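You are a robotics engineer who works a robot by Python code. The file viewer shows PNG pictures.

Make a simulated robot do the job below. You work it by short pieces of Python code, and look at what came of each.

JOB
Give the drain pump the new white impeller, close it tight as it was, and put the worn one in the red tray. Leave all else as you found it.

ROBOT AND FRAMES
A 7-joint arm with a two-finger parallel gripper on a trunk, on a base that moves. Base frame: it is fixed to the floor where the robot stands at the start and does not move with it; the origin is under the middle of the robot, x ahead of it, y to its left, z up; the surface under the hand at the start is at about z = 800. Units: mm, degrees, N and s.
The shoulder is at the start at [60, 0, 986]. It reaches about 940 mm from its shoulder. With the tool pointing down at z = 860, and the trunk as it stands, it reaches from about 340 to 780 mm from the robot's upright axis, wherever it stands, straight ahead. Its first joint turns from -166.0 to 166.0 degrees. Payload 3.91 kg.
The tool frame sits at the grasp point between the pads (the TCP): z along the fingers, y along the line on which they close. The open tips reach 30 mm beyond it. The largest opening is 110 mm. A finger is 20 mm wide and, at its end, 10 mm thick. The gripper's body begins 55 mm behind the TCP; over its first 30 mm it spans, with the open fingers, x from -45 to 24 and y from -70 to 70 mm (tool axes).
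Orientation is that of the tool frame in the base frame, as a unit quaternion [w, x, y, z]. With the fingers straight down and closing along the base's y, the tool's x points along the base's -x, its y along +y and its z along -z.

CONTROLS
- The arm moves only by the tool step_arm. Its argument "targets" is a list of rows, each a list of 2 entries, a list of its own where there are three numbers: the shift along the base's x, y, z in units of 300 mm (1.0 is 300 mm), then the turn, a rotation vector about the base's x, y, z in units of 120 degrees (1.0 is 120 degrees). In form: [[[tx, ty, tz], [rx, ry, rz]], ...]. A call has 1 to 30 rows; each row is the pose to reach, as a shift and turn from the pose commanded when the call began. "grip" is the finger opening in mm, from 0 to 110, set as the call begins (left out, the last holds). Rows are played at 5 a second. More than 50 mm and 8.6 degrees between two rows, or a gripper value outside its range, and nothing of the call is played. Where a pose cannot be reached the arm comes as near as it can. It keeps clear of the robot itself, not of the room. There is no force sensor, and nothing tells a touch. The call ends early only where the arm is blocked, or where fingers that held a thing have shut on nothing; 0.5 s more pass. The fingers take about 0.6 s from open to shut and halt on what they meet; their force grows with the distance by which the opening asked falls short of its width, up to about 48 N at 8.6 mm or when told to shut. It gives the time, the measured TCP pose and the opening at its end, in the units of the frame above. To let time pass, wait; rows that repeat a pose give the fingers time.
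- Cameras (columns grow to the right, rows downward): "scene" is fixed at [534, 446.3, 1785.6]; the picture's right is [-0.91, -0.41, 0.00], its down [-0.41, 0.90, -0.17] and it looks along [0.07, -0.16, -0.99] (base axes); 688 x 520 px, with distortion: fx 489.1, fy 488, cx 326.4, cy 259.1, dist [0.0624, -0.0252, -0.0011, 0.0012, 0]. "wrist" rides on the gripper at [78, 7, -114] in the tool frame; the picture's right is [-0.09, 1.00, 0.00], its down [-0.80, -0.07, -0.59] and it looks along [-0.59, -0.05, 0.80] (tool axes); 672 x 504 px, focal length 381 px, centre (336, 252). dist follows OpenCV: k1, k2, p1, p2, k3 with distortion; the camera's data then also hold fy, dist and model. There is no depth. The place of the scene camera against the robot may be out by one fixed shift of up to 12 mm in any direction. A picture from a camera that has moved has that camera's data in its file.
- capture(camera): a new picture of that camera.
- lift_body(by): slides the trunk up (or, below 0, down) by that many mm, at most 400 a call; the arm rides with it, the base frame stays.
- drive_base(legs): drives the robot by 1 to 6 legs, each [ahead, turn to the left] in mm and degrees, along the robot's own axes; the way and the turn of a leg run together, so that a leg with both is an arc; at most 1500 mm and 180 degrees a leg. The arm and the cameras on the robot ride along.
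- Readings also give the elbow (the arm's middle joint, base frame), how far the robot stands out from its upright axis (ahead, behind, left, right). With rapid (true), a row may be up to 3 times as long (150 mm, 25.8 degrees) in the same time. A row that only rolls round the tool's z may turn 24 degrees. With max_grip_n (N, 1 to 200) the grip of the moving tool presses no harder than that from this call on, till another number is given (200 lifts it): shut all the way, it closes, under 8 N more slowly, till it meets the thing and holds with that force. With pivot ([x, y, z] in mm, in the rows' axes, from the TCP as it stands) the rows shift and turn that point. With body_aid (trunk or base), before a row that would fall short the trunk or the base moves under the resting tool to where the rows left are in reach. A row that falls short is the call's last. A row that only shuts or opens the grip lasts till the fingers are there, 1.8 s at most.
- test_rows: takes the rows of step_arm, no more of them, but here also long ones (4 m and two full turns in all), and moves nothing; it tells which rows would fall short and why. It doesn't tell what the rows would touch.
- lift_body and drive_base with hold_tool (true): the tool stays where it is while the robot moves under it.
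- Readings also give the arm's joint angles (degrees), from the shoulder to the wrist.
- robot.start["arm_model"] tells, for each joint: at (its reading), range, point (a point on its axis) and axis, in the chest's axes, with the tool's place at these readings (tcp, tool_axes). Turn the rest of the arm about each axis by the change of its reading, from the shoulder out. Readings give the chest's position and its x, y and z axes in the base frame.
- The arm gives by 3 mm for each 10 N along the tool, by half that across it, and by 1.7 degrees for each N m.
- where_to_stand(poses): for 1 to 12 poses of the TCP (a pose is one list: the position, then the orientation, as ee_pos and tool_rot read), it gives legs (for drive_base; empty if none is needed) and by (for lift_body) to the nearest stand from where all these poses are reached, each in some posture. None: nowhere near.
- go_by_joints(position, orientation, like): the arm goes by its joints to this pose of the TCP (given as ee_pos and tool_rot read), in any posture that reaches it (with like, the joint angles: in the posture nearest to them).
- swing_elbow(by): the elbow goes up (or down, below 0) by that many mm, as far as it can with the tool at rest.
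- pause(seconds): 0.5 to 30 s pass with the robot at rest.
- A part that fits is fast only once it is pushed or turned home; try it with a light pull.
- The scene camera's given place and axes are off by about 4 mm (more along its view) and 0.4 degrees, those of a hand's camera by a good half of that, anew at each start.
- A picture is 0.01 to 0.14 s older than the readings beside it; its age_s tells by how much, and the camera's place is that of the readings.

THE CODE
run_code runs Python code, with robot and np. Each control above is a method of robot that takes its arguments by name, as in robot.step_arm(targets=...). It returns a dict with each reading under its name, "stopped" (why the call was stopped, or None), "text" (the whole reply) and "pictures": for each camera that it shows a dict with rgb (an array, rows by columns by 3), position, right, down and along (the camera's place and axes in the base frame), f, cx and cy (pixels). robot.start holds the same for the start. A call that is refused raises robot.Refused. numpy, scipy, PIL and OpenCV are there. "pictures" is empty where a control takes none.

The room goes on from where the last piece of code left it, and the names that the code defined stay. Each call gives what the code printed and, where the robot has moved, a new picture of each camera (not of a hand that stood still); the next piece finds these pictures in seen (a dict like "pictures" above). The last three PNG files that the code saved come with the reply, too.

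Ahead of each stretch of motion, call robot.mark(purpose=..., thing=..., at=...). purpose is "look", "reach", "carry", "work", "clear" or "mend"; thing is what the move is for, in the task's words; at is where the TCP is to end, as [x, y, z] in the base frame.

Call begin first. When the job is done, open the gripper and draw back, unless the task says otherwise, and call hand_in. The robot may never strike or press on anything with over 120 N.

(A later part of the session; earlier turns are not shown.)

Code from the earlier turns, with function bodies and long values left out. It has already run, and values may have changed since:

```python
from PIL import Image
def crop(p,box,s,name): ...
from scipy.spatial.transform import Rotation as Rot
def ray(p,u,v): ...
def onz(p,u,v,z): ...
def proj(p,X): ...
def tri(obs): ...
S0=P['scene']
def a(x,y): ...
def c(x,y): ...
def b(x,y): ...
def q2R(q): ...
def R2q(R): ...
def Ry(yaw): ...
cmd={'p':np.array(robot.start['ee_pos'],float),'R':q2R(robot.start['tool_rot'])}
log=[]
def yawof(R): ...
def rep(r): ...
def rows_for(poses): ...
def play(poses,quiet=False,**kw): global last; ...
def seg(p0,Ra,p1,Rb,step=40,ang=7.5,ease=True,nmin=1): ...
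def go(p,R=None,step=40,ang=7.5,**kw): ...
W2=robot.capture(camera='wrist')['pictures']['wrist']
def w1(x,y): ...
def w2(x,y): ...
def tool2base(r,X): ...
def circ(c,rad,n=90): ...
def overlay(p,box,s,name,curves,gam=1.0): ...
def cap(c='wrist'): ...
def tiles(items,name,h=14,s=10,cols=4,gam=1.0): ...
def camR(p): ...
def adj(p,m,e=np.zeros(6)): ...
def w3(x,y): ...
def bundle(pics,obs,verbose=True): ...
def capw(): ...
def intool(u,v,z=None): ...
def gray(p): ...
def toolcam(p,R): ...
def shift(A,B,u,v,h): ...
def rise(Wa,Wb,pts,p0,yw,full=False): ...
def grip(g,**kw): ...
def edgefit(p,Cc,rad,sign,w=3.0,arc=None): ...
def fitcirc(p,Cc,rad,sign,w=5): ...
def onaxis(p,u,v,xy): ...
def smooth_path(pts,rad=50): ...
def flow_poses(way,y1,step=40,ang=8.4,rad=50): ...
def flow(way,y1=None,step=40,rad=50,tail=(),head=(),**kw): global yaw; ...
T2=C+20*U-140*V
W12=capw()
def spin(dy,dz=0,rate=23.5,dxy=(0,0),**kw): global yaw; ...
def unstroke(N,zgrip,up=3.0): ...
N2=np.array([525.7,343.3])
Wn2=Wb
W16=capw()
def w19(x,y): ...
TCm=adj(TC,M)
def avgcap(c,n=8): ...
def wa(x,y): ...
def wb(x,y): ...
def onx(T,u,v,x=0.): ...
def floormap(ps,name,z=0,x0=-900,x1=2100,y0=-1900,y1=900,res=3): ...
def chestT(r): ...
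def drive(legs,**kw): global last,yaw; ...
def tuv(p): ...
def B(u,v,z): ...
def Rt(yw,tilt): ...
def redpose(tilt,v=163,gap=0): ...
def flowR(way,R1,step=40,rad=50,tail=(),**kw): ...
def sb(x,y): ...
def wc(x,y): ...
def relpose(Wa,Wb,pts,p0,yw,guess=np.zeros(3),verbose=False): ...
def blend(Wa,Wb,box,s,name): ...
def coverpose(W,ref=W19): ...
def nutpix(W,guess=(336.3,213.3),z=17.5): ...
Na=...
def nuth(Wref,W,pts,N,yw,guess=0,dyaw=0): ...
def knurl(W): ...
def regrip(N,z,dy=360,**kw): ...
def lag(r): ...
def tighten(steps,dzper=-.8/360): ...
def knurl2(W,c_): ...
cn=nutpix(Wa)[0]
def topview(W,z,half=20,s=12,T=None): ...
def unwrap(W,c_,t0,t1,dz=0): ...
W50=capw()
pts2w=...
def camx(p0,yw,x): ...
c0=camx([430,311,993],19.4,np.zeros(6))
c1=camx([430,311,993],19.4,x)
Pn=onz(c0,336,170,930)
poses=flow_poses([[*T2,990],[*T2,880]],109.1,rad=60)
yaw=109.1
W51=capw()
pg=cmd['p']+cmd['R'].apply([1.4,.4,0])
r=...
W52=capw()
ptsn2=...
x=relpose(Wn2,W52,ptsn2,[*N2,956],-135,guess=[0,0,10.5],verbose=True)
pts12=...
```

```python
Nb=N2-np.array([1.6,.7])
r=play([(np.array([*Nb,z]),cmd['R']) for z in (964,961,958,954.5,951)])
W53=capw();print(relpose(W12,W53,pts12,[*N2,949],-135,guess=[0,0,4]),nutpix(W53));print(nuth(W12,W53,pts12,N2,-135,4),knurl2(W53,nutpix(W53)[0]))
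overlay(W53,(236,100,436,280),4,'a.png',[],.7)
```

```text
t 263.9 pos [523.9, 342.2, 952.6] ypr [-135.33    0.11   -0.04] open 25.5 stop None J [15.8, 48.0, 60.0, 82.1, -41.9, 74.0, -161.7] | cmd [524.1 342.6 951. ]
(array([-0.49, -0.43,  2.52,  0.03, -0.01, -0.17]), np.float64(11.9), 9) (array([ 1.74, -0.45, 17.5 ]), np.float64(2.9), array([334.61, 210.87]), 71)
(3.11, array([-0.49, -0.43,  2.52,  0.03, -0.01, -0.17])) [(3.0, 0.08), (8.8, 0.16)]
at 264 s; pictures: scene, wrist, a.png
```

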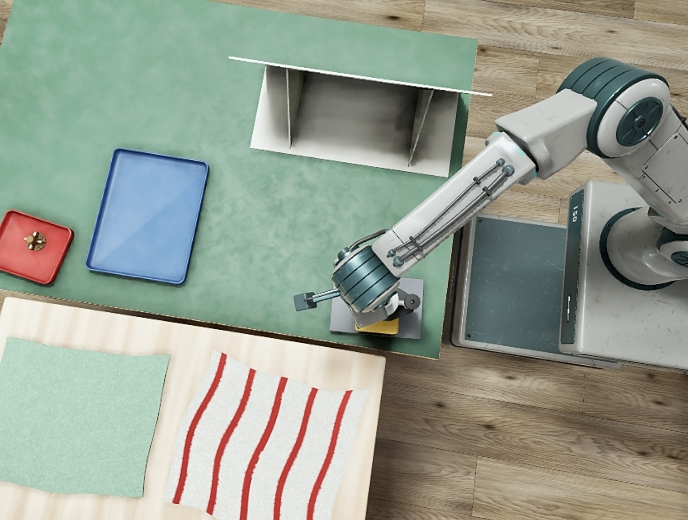

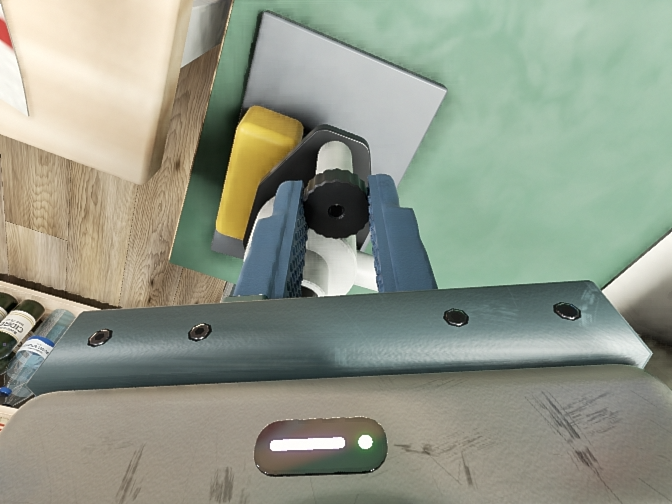

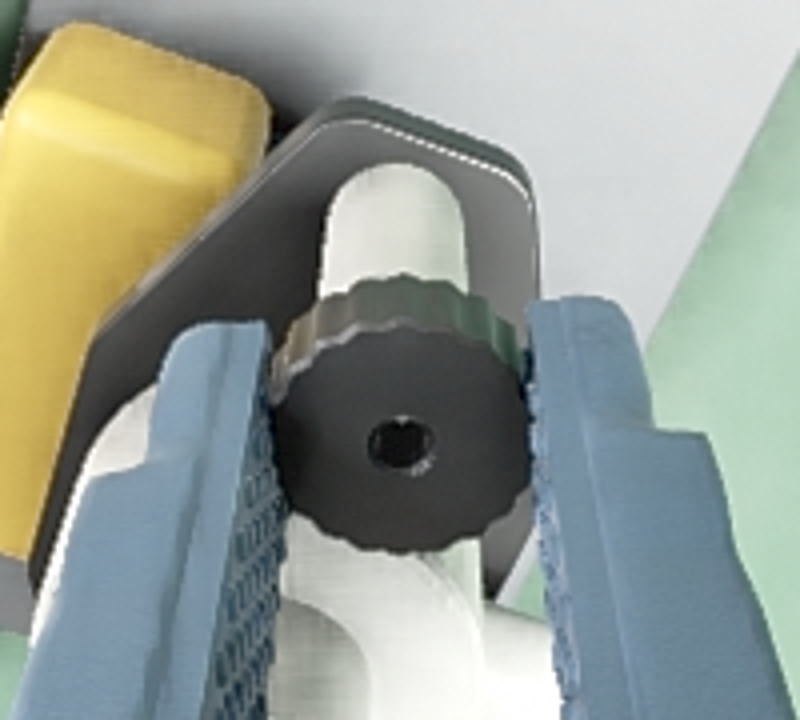

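```python
off=np.array([1.1,0,0]);ax=cmd['p']+cmd['R'].apply(off);print(ax)
robot.mark(purpose='work',thing='screw down the far thumb nut',at=[float(ax[0]),float(ax[1]),948])
n=19;w=np.ones(n);w[0]=.3;w[-1]=.5;s=np.cumsum(w)/w.sum()
poses=[(ax+[0,0,-.8-.9*t]-Ry(yaw-360*t).apply(off),Ry(yaw-360*t)) for t in s]
try:
    r=play(poses)
    if not r['stopped']: yaw-=360
except robot.Refused as e:
    print(e);r=spin(-360,-1.7,rate=20,dxy=(ax-cmd['p'])[:2])
Wb=capw();print(nuth(W12,Wb,pts12,N2,-135,2),knurl2(Wb,nutpix(Wb)[0]),'lag',lag(r))
print(relpose(W53,Wb,pts12,[*N2,952],-135))
```

```text
[524.88 343.38 951.  ]
t 268.1 pos [523.8, 343.4, 951.4] ypr [-134.82   -0.11    0.04] open 25.5 stop None J [-31.5, 35.4, -19.0, 82.4, 12.1, 64.1, 161.1] | cmd [524.1 342.6 949.3]
(2.05, array([-0.4 , -0.45,  1.61,  0.04, -0.27,  0.14])) [(2.3, 0.1), (8.1, 0.14)] lag 0.38
(array([ 0.1 ,  0.04, -0.81,  0.02, -0.27,  0.31]), np.float64(8.7), 11)
at 268 s; pictures: scene, wrist
```

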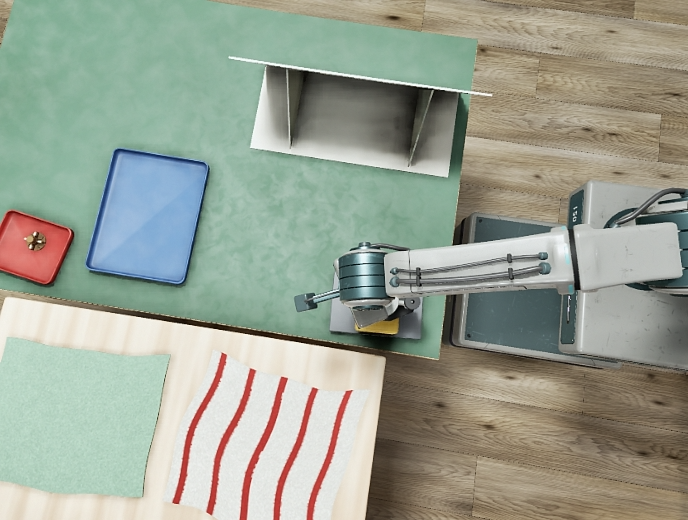

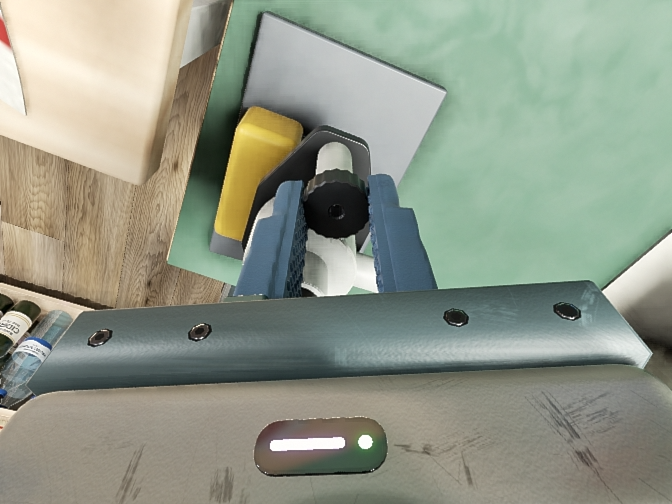

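```python
Nb=np.array([525.1,343.4])
def kn(W): return knurl2(W,nutpix(W)[0])
for z in (950.5,949.7):
    regrip(Nb,z);Wa=capw()
    r=spin(-360,-1.0);Wb=capw()
    print(nuth(W12,Wa,pts12,N2,-135,z-948),kn(Wa),nuth(W12,Wb,pts12,N2,-135,z-949),kn(Wb),'lag',lag(r))
    if r['stopped'] or lag(r)>.9: break
```

```text
t 273.1 pos [524.3, 343.4, 950.7] ypr [-134.72    0.28    0.38] open 25.7 stop None J [16.0, 48.4, 60.5, 81.9, -42.2, 74.2, -162.0] | cmd [525.1 343.4 950.5]
t 277.0 pos [524.6, 343.8, 951.0] ypr [-134.97   -0.06    0.15] open 25.4 stop None J [-31.0, 35.5, -18.3, 82.3, 11.9, 63.9, 161.5] | cmd [525.1 343.4 949.5]
(2.71, array([0.3 , 0.35, 2.03, 0.27, 0.07, 0.24])) [(2.4, 0.09), (8.0, 0.15)] (2.0, array([ 0.35,  0.24,  1.37,  0.32, -0.3 , -0.03])) [(1.8, 0.11), (7.4, 0.15)] lag 0.23
t 281.9 pos [524.6, 343.8, 951.2] ypr [-134.97   -0.06    0.15] open 25.4 stop None J [16.0, 48.4, 60.7, 82.1, -42.7, 74.1, -161.5] | cmd [525.1 343.4 949.7]
t 285.7 pos [524.6, 343.8, 950.5] ypr [-134.97   -0.17    0.19] open 25.4 stop None J [-31.2, 35.5, -18.6, 82.3, 12.0, 63.9, 161.3] | cmd [525.1 343.4 948.7]
(1.18, array([ 0.31,  0.22,  1.48,  0.1 , -0.3 ,  0.13])) [(4.4, 0.11), (2.7, 0.12)] (0.51, array([ 0.33,  0.27,  0.72,  0.22, -0.35,  0.11])) [(1.3, 0.12), (6.2, 0.12)] lag 0.23
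at 286 s; pictures: scene, wrist
```

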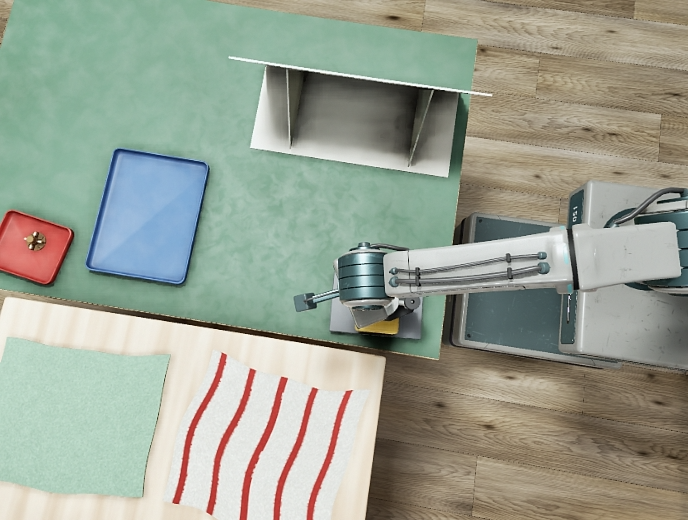

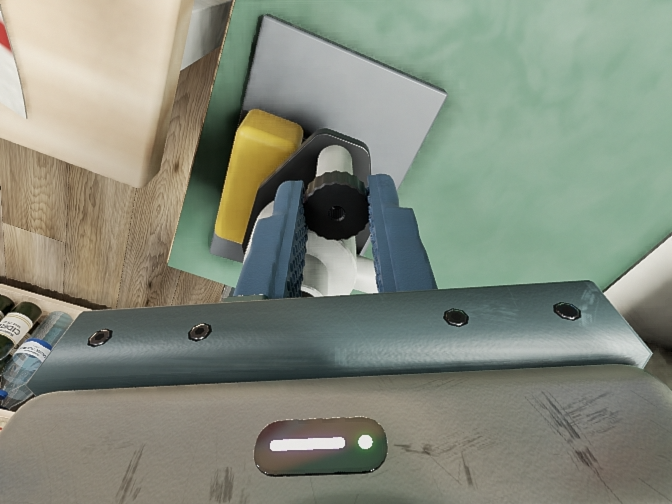

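```python
seq=[]
def tighten(steps,dzper=-.8/360):
    for s_ in steps:
        r=spin(-s_,dzper*s_,rate=23.5,quiet=True);W=capw();seq.append((yaw,W))
        print('yaw',round(yaw,1),'lag',lag(r),knurl2(W,cn),r['ee_pos'],r['opening'],r['stopped'])
        if r['stopped'] or lag(r)>.85: return True
    return False
regrip(Nb,948.5);Wa=capw();cn=nutpix(Wa)[0];print(nuth(W12,Wa,pts12,N2,-135,0),knurl2(Wa,cn));seq.append((yaw,Wa))
done=tighten([270,90])
if not done:
    print(nuth(W12,seq[-1][1],pts12,N2,-135,0))
    regrip(Nb,947.7);Wa=capw();cn=nutpix(Wa)[0];print(nuth(W12,Wa,pts12,N2,-135,0),knurl2(Wa,cn));seq.append((yaw,Wa))
    done=tighten([45]*8)
Image.fromarray(np.vstack([unwrap(W,cn,-60,60,11) for y_,W in seq[-8:]])).save('a.png')
```

```text
t 290.7 pos [525.1, 343.6, 947.4] ypr [-134.72   -0.02    0.26] open 25.5 stop None J [15.7, 48.1, 59.7, 82.2, -42.0, 73.5, -162.2] | cmd [525.1 343.4 948.5]
(1.15, array([ 0.73,  0.6 , -0.19,  0.29, -0.3 ,  0.33])) [(1.4, 0.1), (7.0, 0.14)]
yaw -45.2 lag -0.08 [(0.6, 0.13), (5.1, 0.13)] [526.0, 343.7, 946.8] 25.4 None
yaw -135.2 lag 0.38 [(0.5, 0.1), (5.7, 0.13)] [525.4, 343.3, 948.9] 25.4 None
(0.23, array([ 0.75,  0.6 , -0.76,  0.21, -0.25,  0.25]))
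t 300.2 pos [524.3, 342.5, 948.8] ypr [-134.97    0.04    0.11] open 25.4 stop None J [15.7, 48.4, 60.0, 82.1, -42.3, 73.8, -161.8] | cmd [525.1 343.4 947.7]
(0.76, array([ 0.46,  0.25, -0.5 ,  0.25, -0.13,  0.15])) [(0.6, 0.11), (5.6, 0.13)]
yaw 179.8 lag 0.77 [(-5.6, 0.11), (-0.8, 0.16)] [525.4, 344.5, 947.6] 25.0 None
yaw 134.8 lag 0.79 [(-4.7, 0.12), (-0.6, 0.14)] [525.3, 344.8, 948.6] 25.6 None
yaw 89.8 lag 0.85 [(-0.1, 0.11), (-8.2, 0.06)] [525.8, 342.9, 947.2] 25.1 None
yaw 44.8 lag 1.0 [(8.7, 0.05), (-3.6, 0.06)] [524.2, 343.3, 947.2] 25.8 None
at 304 s; pictures: scene, wrist, a.png
```

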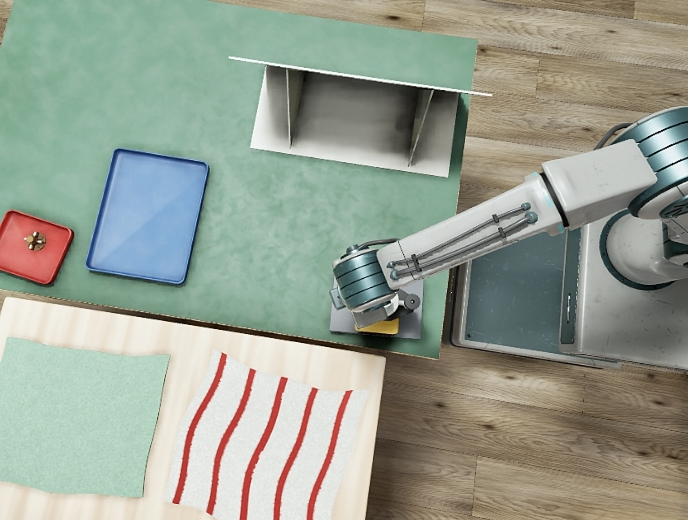

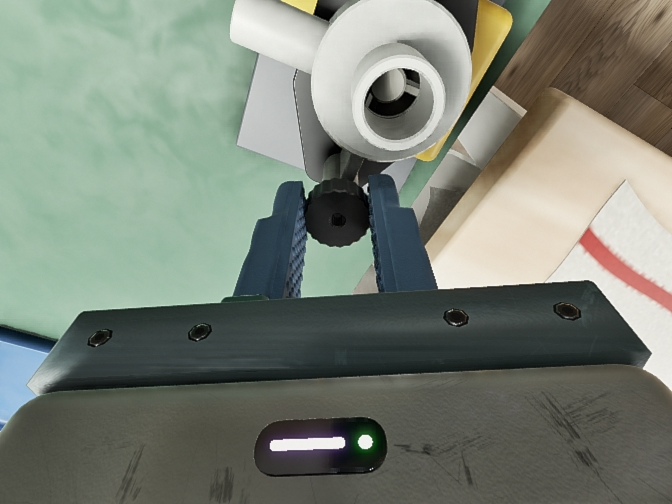

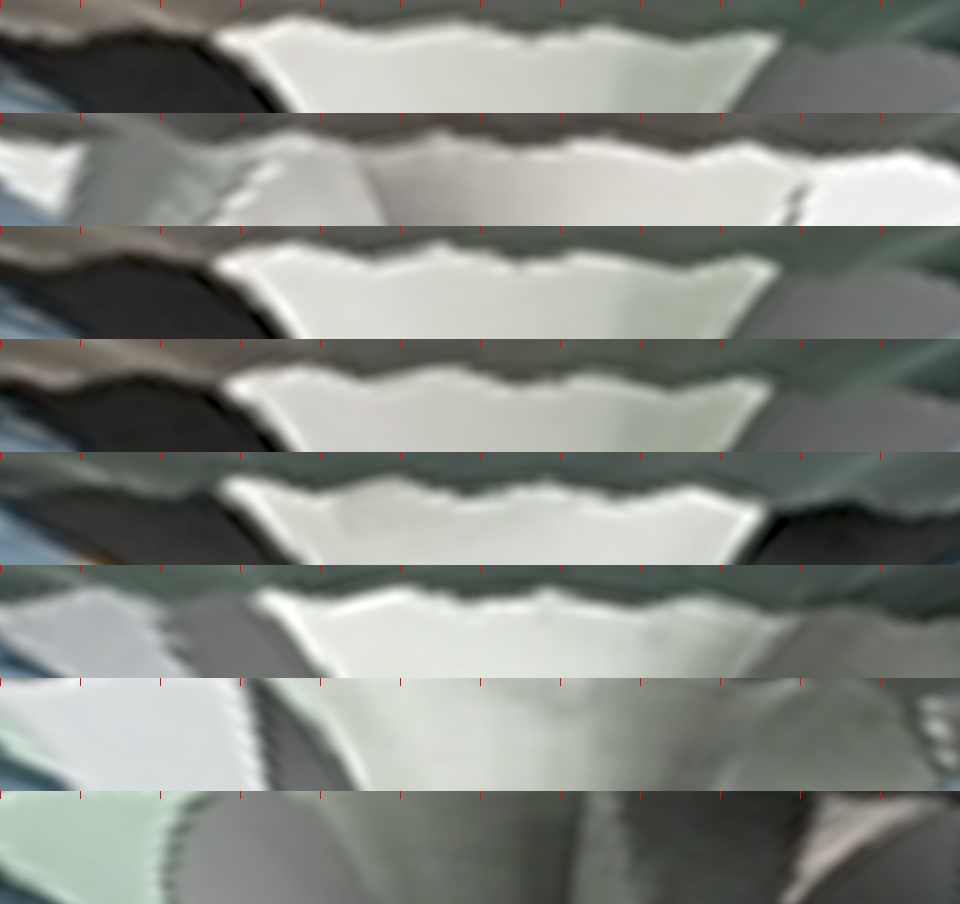

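```python
rows=[]
for y_,W in seq[-5:]:
    T=TCm|{'rgb':W['rgb']}
    c_,rad,px,n=fitcirc(T,[-.5,0,17.5],13.5,0,6)
    h=nutpix(W,guess=tuple(px));print(y_,c_,rad,h,knurl2(W,h[0]))
    rows.append(unwrap(W,h[0],-60,60,11));rows.append(unwrap(W,h[0],120,240))
Image.fromarray(np.vstack(rows[0::2]+rows[1::2])).save('a.png')
Image.fromarray(np.hstack([topview(W,17.5,s=7) for y_,W in seq[-5:]])).save('b.png')
for q in log[-6:]: print(q['joint angles'],q['tool_rot'],q['opening'])
```

```text
224.8 [-0.09  0.03 17.5 ] 13.037144081495944 (array([ 0.23, -0.43, 17.5 ]), np.float64(3.09), array([334.99, 214.13]), 68) [(0.6, 0.11), (5.6, 0.13)]
179.8 [ 0.37  0.12 17.5 ] 13.49290770213857 (array([ 0.58,  0.17, 17.5 ]), np.float64(3.13), array([336.4 , 213.28]), 61) [(-3.2, 0.11), (-3.4, 0.11)]
134.8 [ 0.16  0.25 17.5 ] 13.461902486152562 (array([ 0.18, -0.36, 17.5 ]), np.float64(3.01), array([335.16, 214.23]), 68) [(-4.5, 0.12), (-0.9, 0.13)]
89.80000000000001 [-2.49  0.15 17.5 ] 13.10286393749512 (array([-2.64,  0.06, 17.5 ]), np.float64(3.41), array([336.79, 220.15]), 72) [(7.5, 0.15), (7.3, 0.14)]
44.80000000000001 [-1.38  0.27 17.5 ] 14.155015247630377 (array([-2.25,  0.6 , 17.5 ]), np.float64(3.07), array([338.06, 219.25]), 71) [(2.0, 0.14), (-3.5, 0.11)]
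[15.7, 48.4, 60.0, 82.1, -42.4, 73.8, -161.8] [0.0, 0.924, 0.383, 0.0] 36.5
[15.7, 48.4, 60.0, 82.1, -42.3, 73.8, -161.8] [-0.001, 0.924, 0.383, 0.0] 25.4
[12.2, 44.5, 51.8, 82.3, -35.6, 70.3, -121.4] [-0.002, 1.0, 0.005, 0.0] 25.0
[6.8, 40.6, 41.4, 82.4, -27.9, 67.1, -81.3] [-0.003, 0.926, -0.378, 0.002] 25.6
[0.7, 37.8, 30.8, 82.4, -20.4, 65.3, -41.5] [-0.001, 0.711, -0.703, 0.001] 25.1
[-4.7, 36.2, 22.2, 82.3, -14.7, 64.3, -0.5] [0.0, -0.389, 0.921, -0.002] 25.8
at 304 s; pictures: a.png, b.png
```

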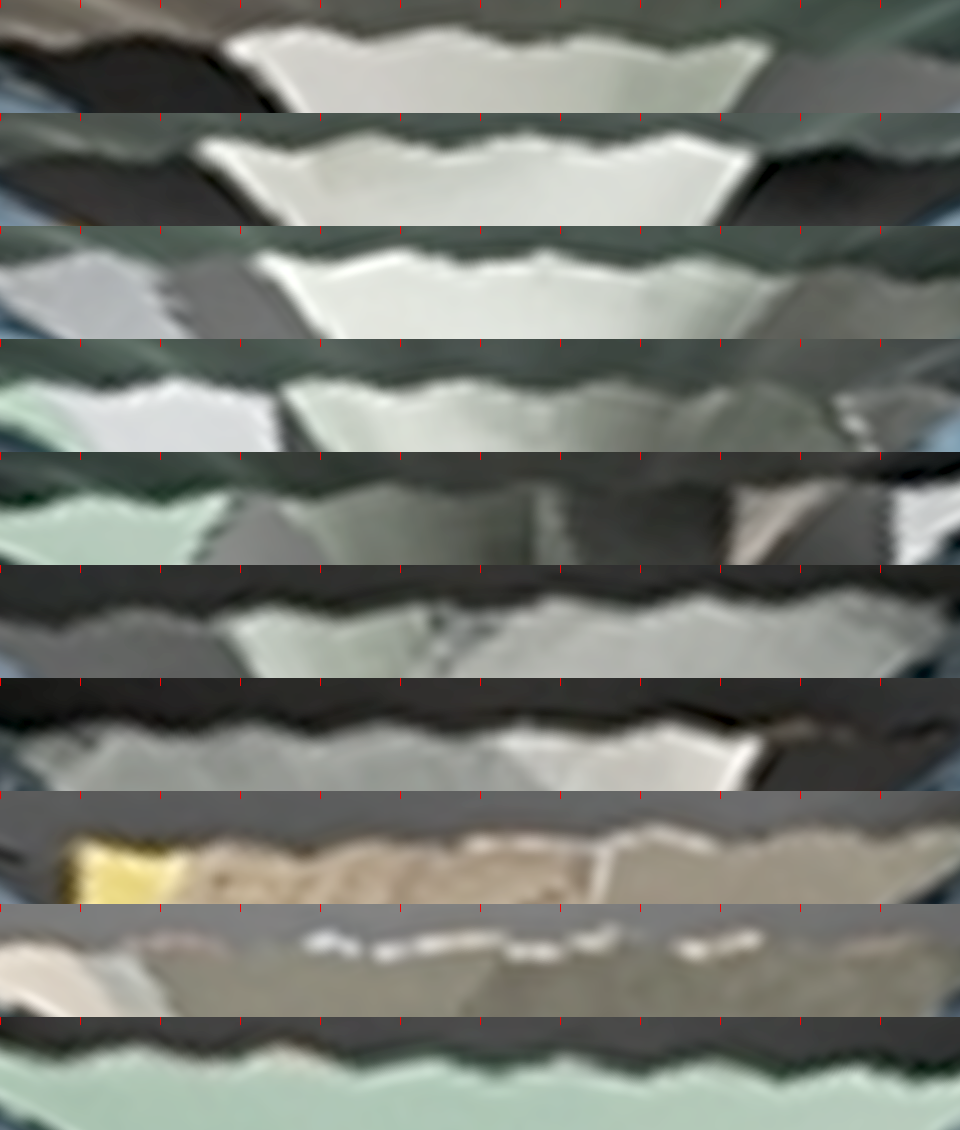

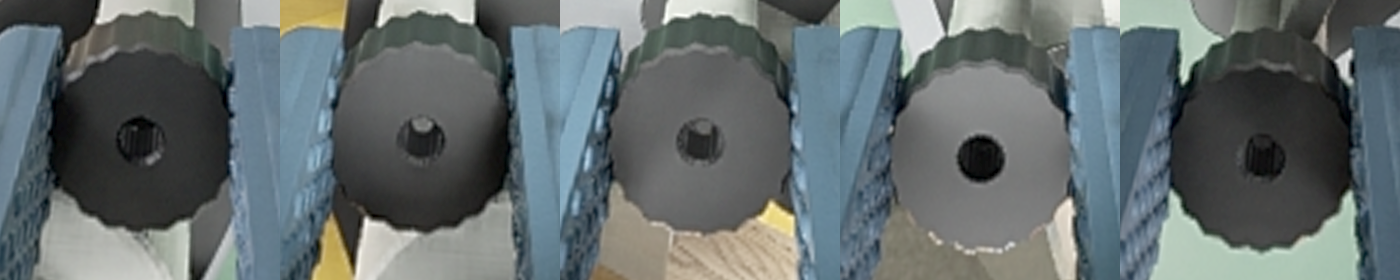

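```python
robot.mark(purpose='clear',thing='far thumb nut',at=[*Nb,985])
r=grip(38)
robot.mark(purpose='reach',thing='near thumb nut',at=[*Na,947.5])
r=flow([[*Nb,988],[*Na,988],[*Na,953]],rad=30,step=32,tail=[[*Na,947.5]])
r=grip(0);Wa=capw()
def phase(W):
    T=TCm|{'rgb':W['rgb']}
    c_,rad,px,n=fitcirc(T,[0,0,17.5],13.5,0,6)
    h=nutpix(W,guess=tuple(px));return h[0],knurl2(W,h[0])
robot.mark(purpose='work',thing='final tightening of the near thumb nut',at=[*Na,947.5])
r=spin(-25,0,rate=10);Wb=capw()
print('lag',lag(r),phase(Wa),phase(Wb))
Image.fromarray(np.vstack([unwrap(W,phase(W)[0],-60,60,11) for W in (Wa,Wb)]+[unwrap(W,phase(W)[0],120,240) for W in (Wa,Wb)])).save('a.png')
```

```text
t 304.8 pos [524.2, 343.5, 947.0] ypr [45.18 -0.13 -0.32] open 37.4 stop None J [-4.8, 36.2, 22.1, 82.3, -14.6, 64.3, 0.0] | cmd [525.1 343.4 947.3]
t 306.8 pos [430.0, 311.4, 947.9] ypr [45.18 -0.13 -0.32] open 37.4 stop None J [-3.8, 23.0, 23.5, 104.0, -11.2, 55.3, 2.6] | cmd [431.09 311.09 947.5 ]
t 307.3 pos [430.2, 311.1, 948.2] ypr [45.18 -0.13 -0.32] open 25.3 stop None J [-3.7, 22.9, 23.5, 104.0, -11.2, 55.3, 2.6] | cmd [431.09 311.09 947.5 ]
t 308.5 pos [430.3, 311.5, 948.1] ypr [20.98 -0.04 -0.23] open 25.2 stop None J [-7.8, 22.5, 18.3, 103.8, -8.6, 55.2, 24.7] | cmd [431.09 311.09 947.5 ]
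lag 1.18 (array([-1.59,  0.44, 17.5 ]), [(-8.7, 0.16), (5.9, 0.11)]) (array([-1.4 ,  0.08, 17.5 ]), [(1.0, 0.09), (0.9, 0.13)])
at 308 s; pictures: scene, wrist, a.png
```

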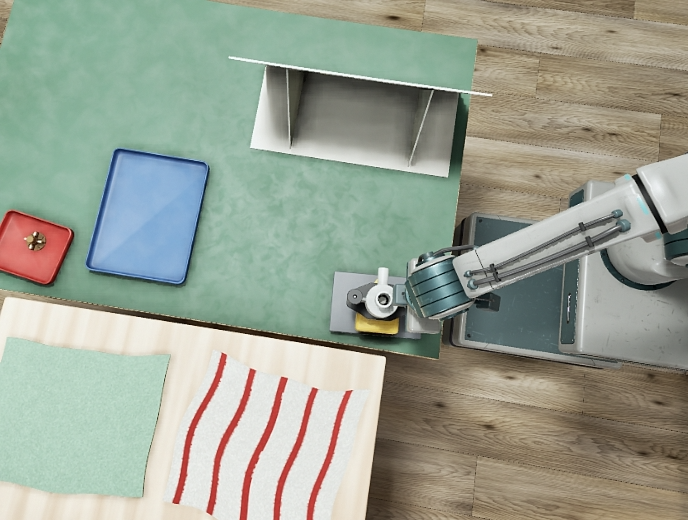

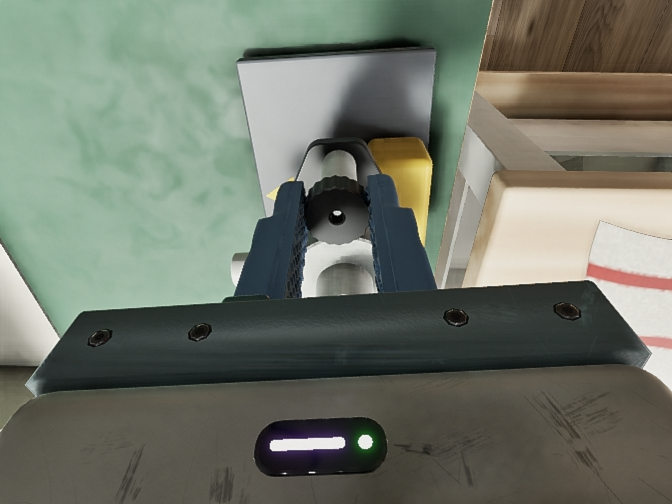

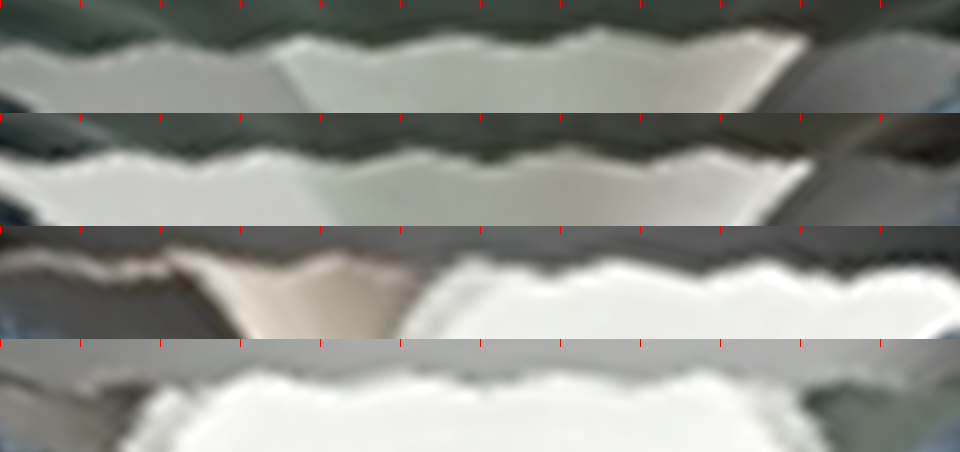

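```python
robot.mark(purpose='clear',thing='drain pump',at=[380,190,1080])
r=grip(38)
r=play([(np.array([*Na,z]),cmd['R']) for z in (960,982)],quiet=True)
r=flow([[*Na,1020],[380,190,1080]],grip=110)
S9=cap('scene')
blend(S0,S9,(0,0,520,400),2,'a.png')
Image.fromarray(np.hstack([np.array(Image.fromarray(np.asarray(W['rgb']).astype(np.uint8)).crop(bx).resize((500,400),Image.BICUBIC)) for W,bx in ((S0,(327,262,427,342)),(S9,(327,262,427,342)),(S9,(0,205,100,285)))])).save('b.png')
```

```text
t 309.0 pos [430.3, 311.7, 948.0] ypr [20.28 -0.04 -0.23] open 38.1 stop None J [-7.9, 22.5, 18.2, 103.8, -8.5, 55.2, 25.2] | cmd [431.09 311.09 947.5 ]
t 311.7 pos [380.7, 189.9, 1081.3] ypr [20.28 -0.04 -0.23] open 109.9 stop None J [2.2, -1.1, 14.4, 110.6, 0.1, 70.7, 7.7] | cmd [ 380.  190. 1080.]
at 312 s; pictures: scene, wrist, a.png, b.png
```

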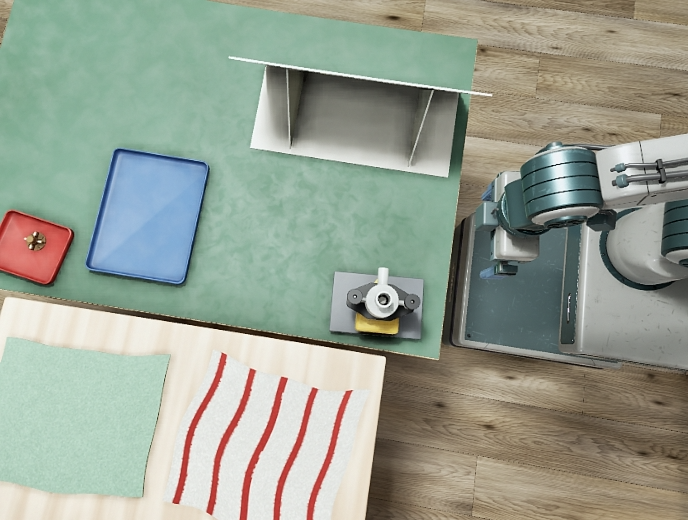

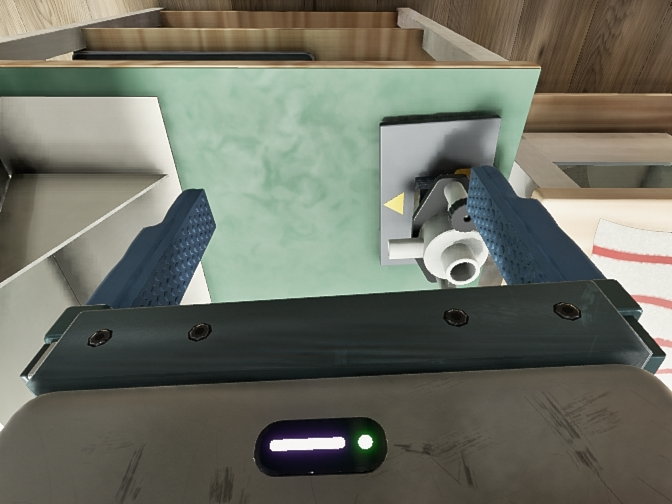

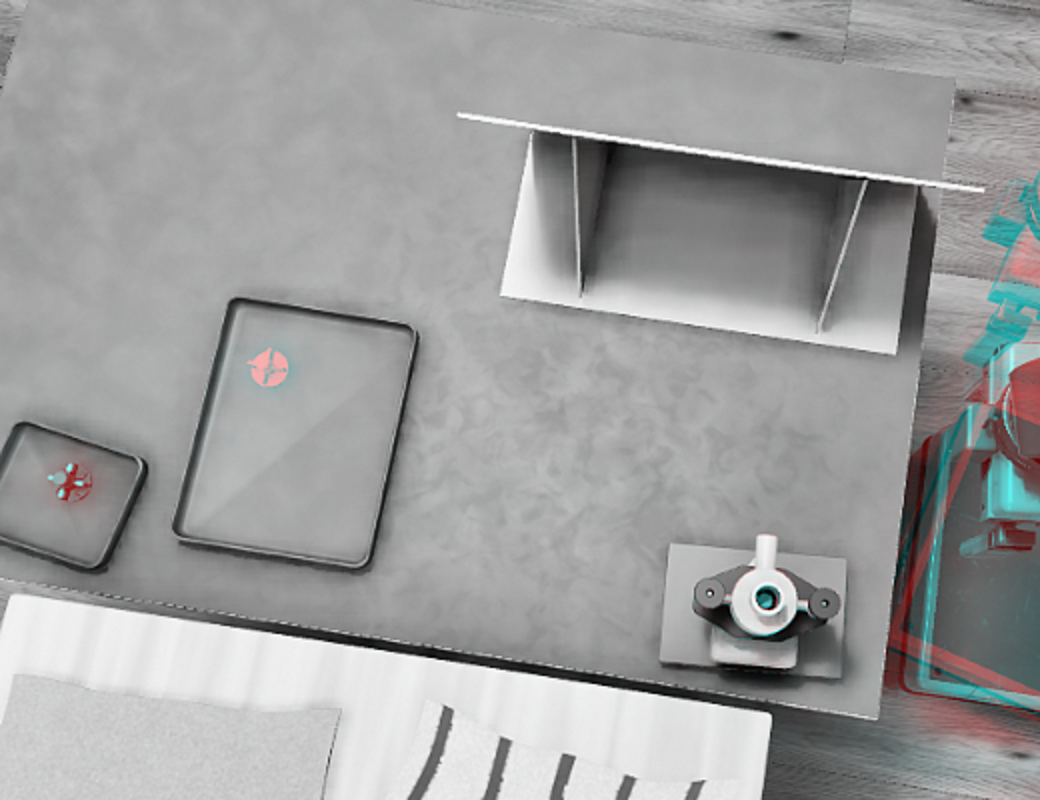

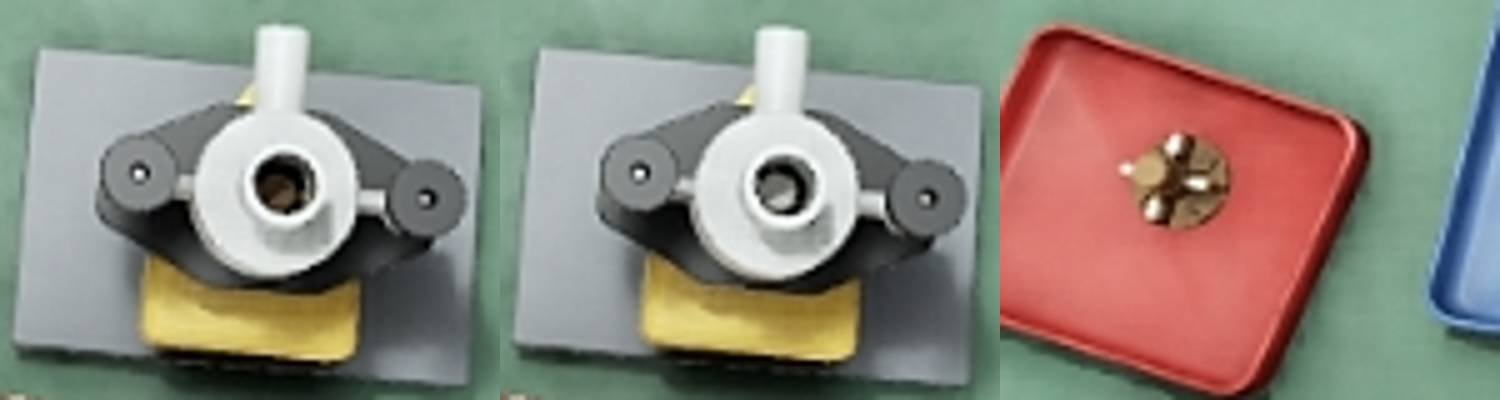

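Request:
hand_in()

```text
Handed in.
```

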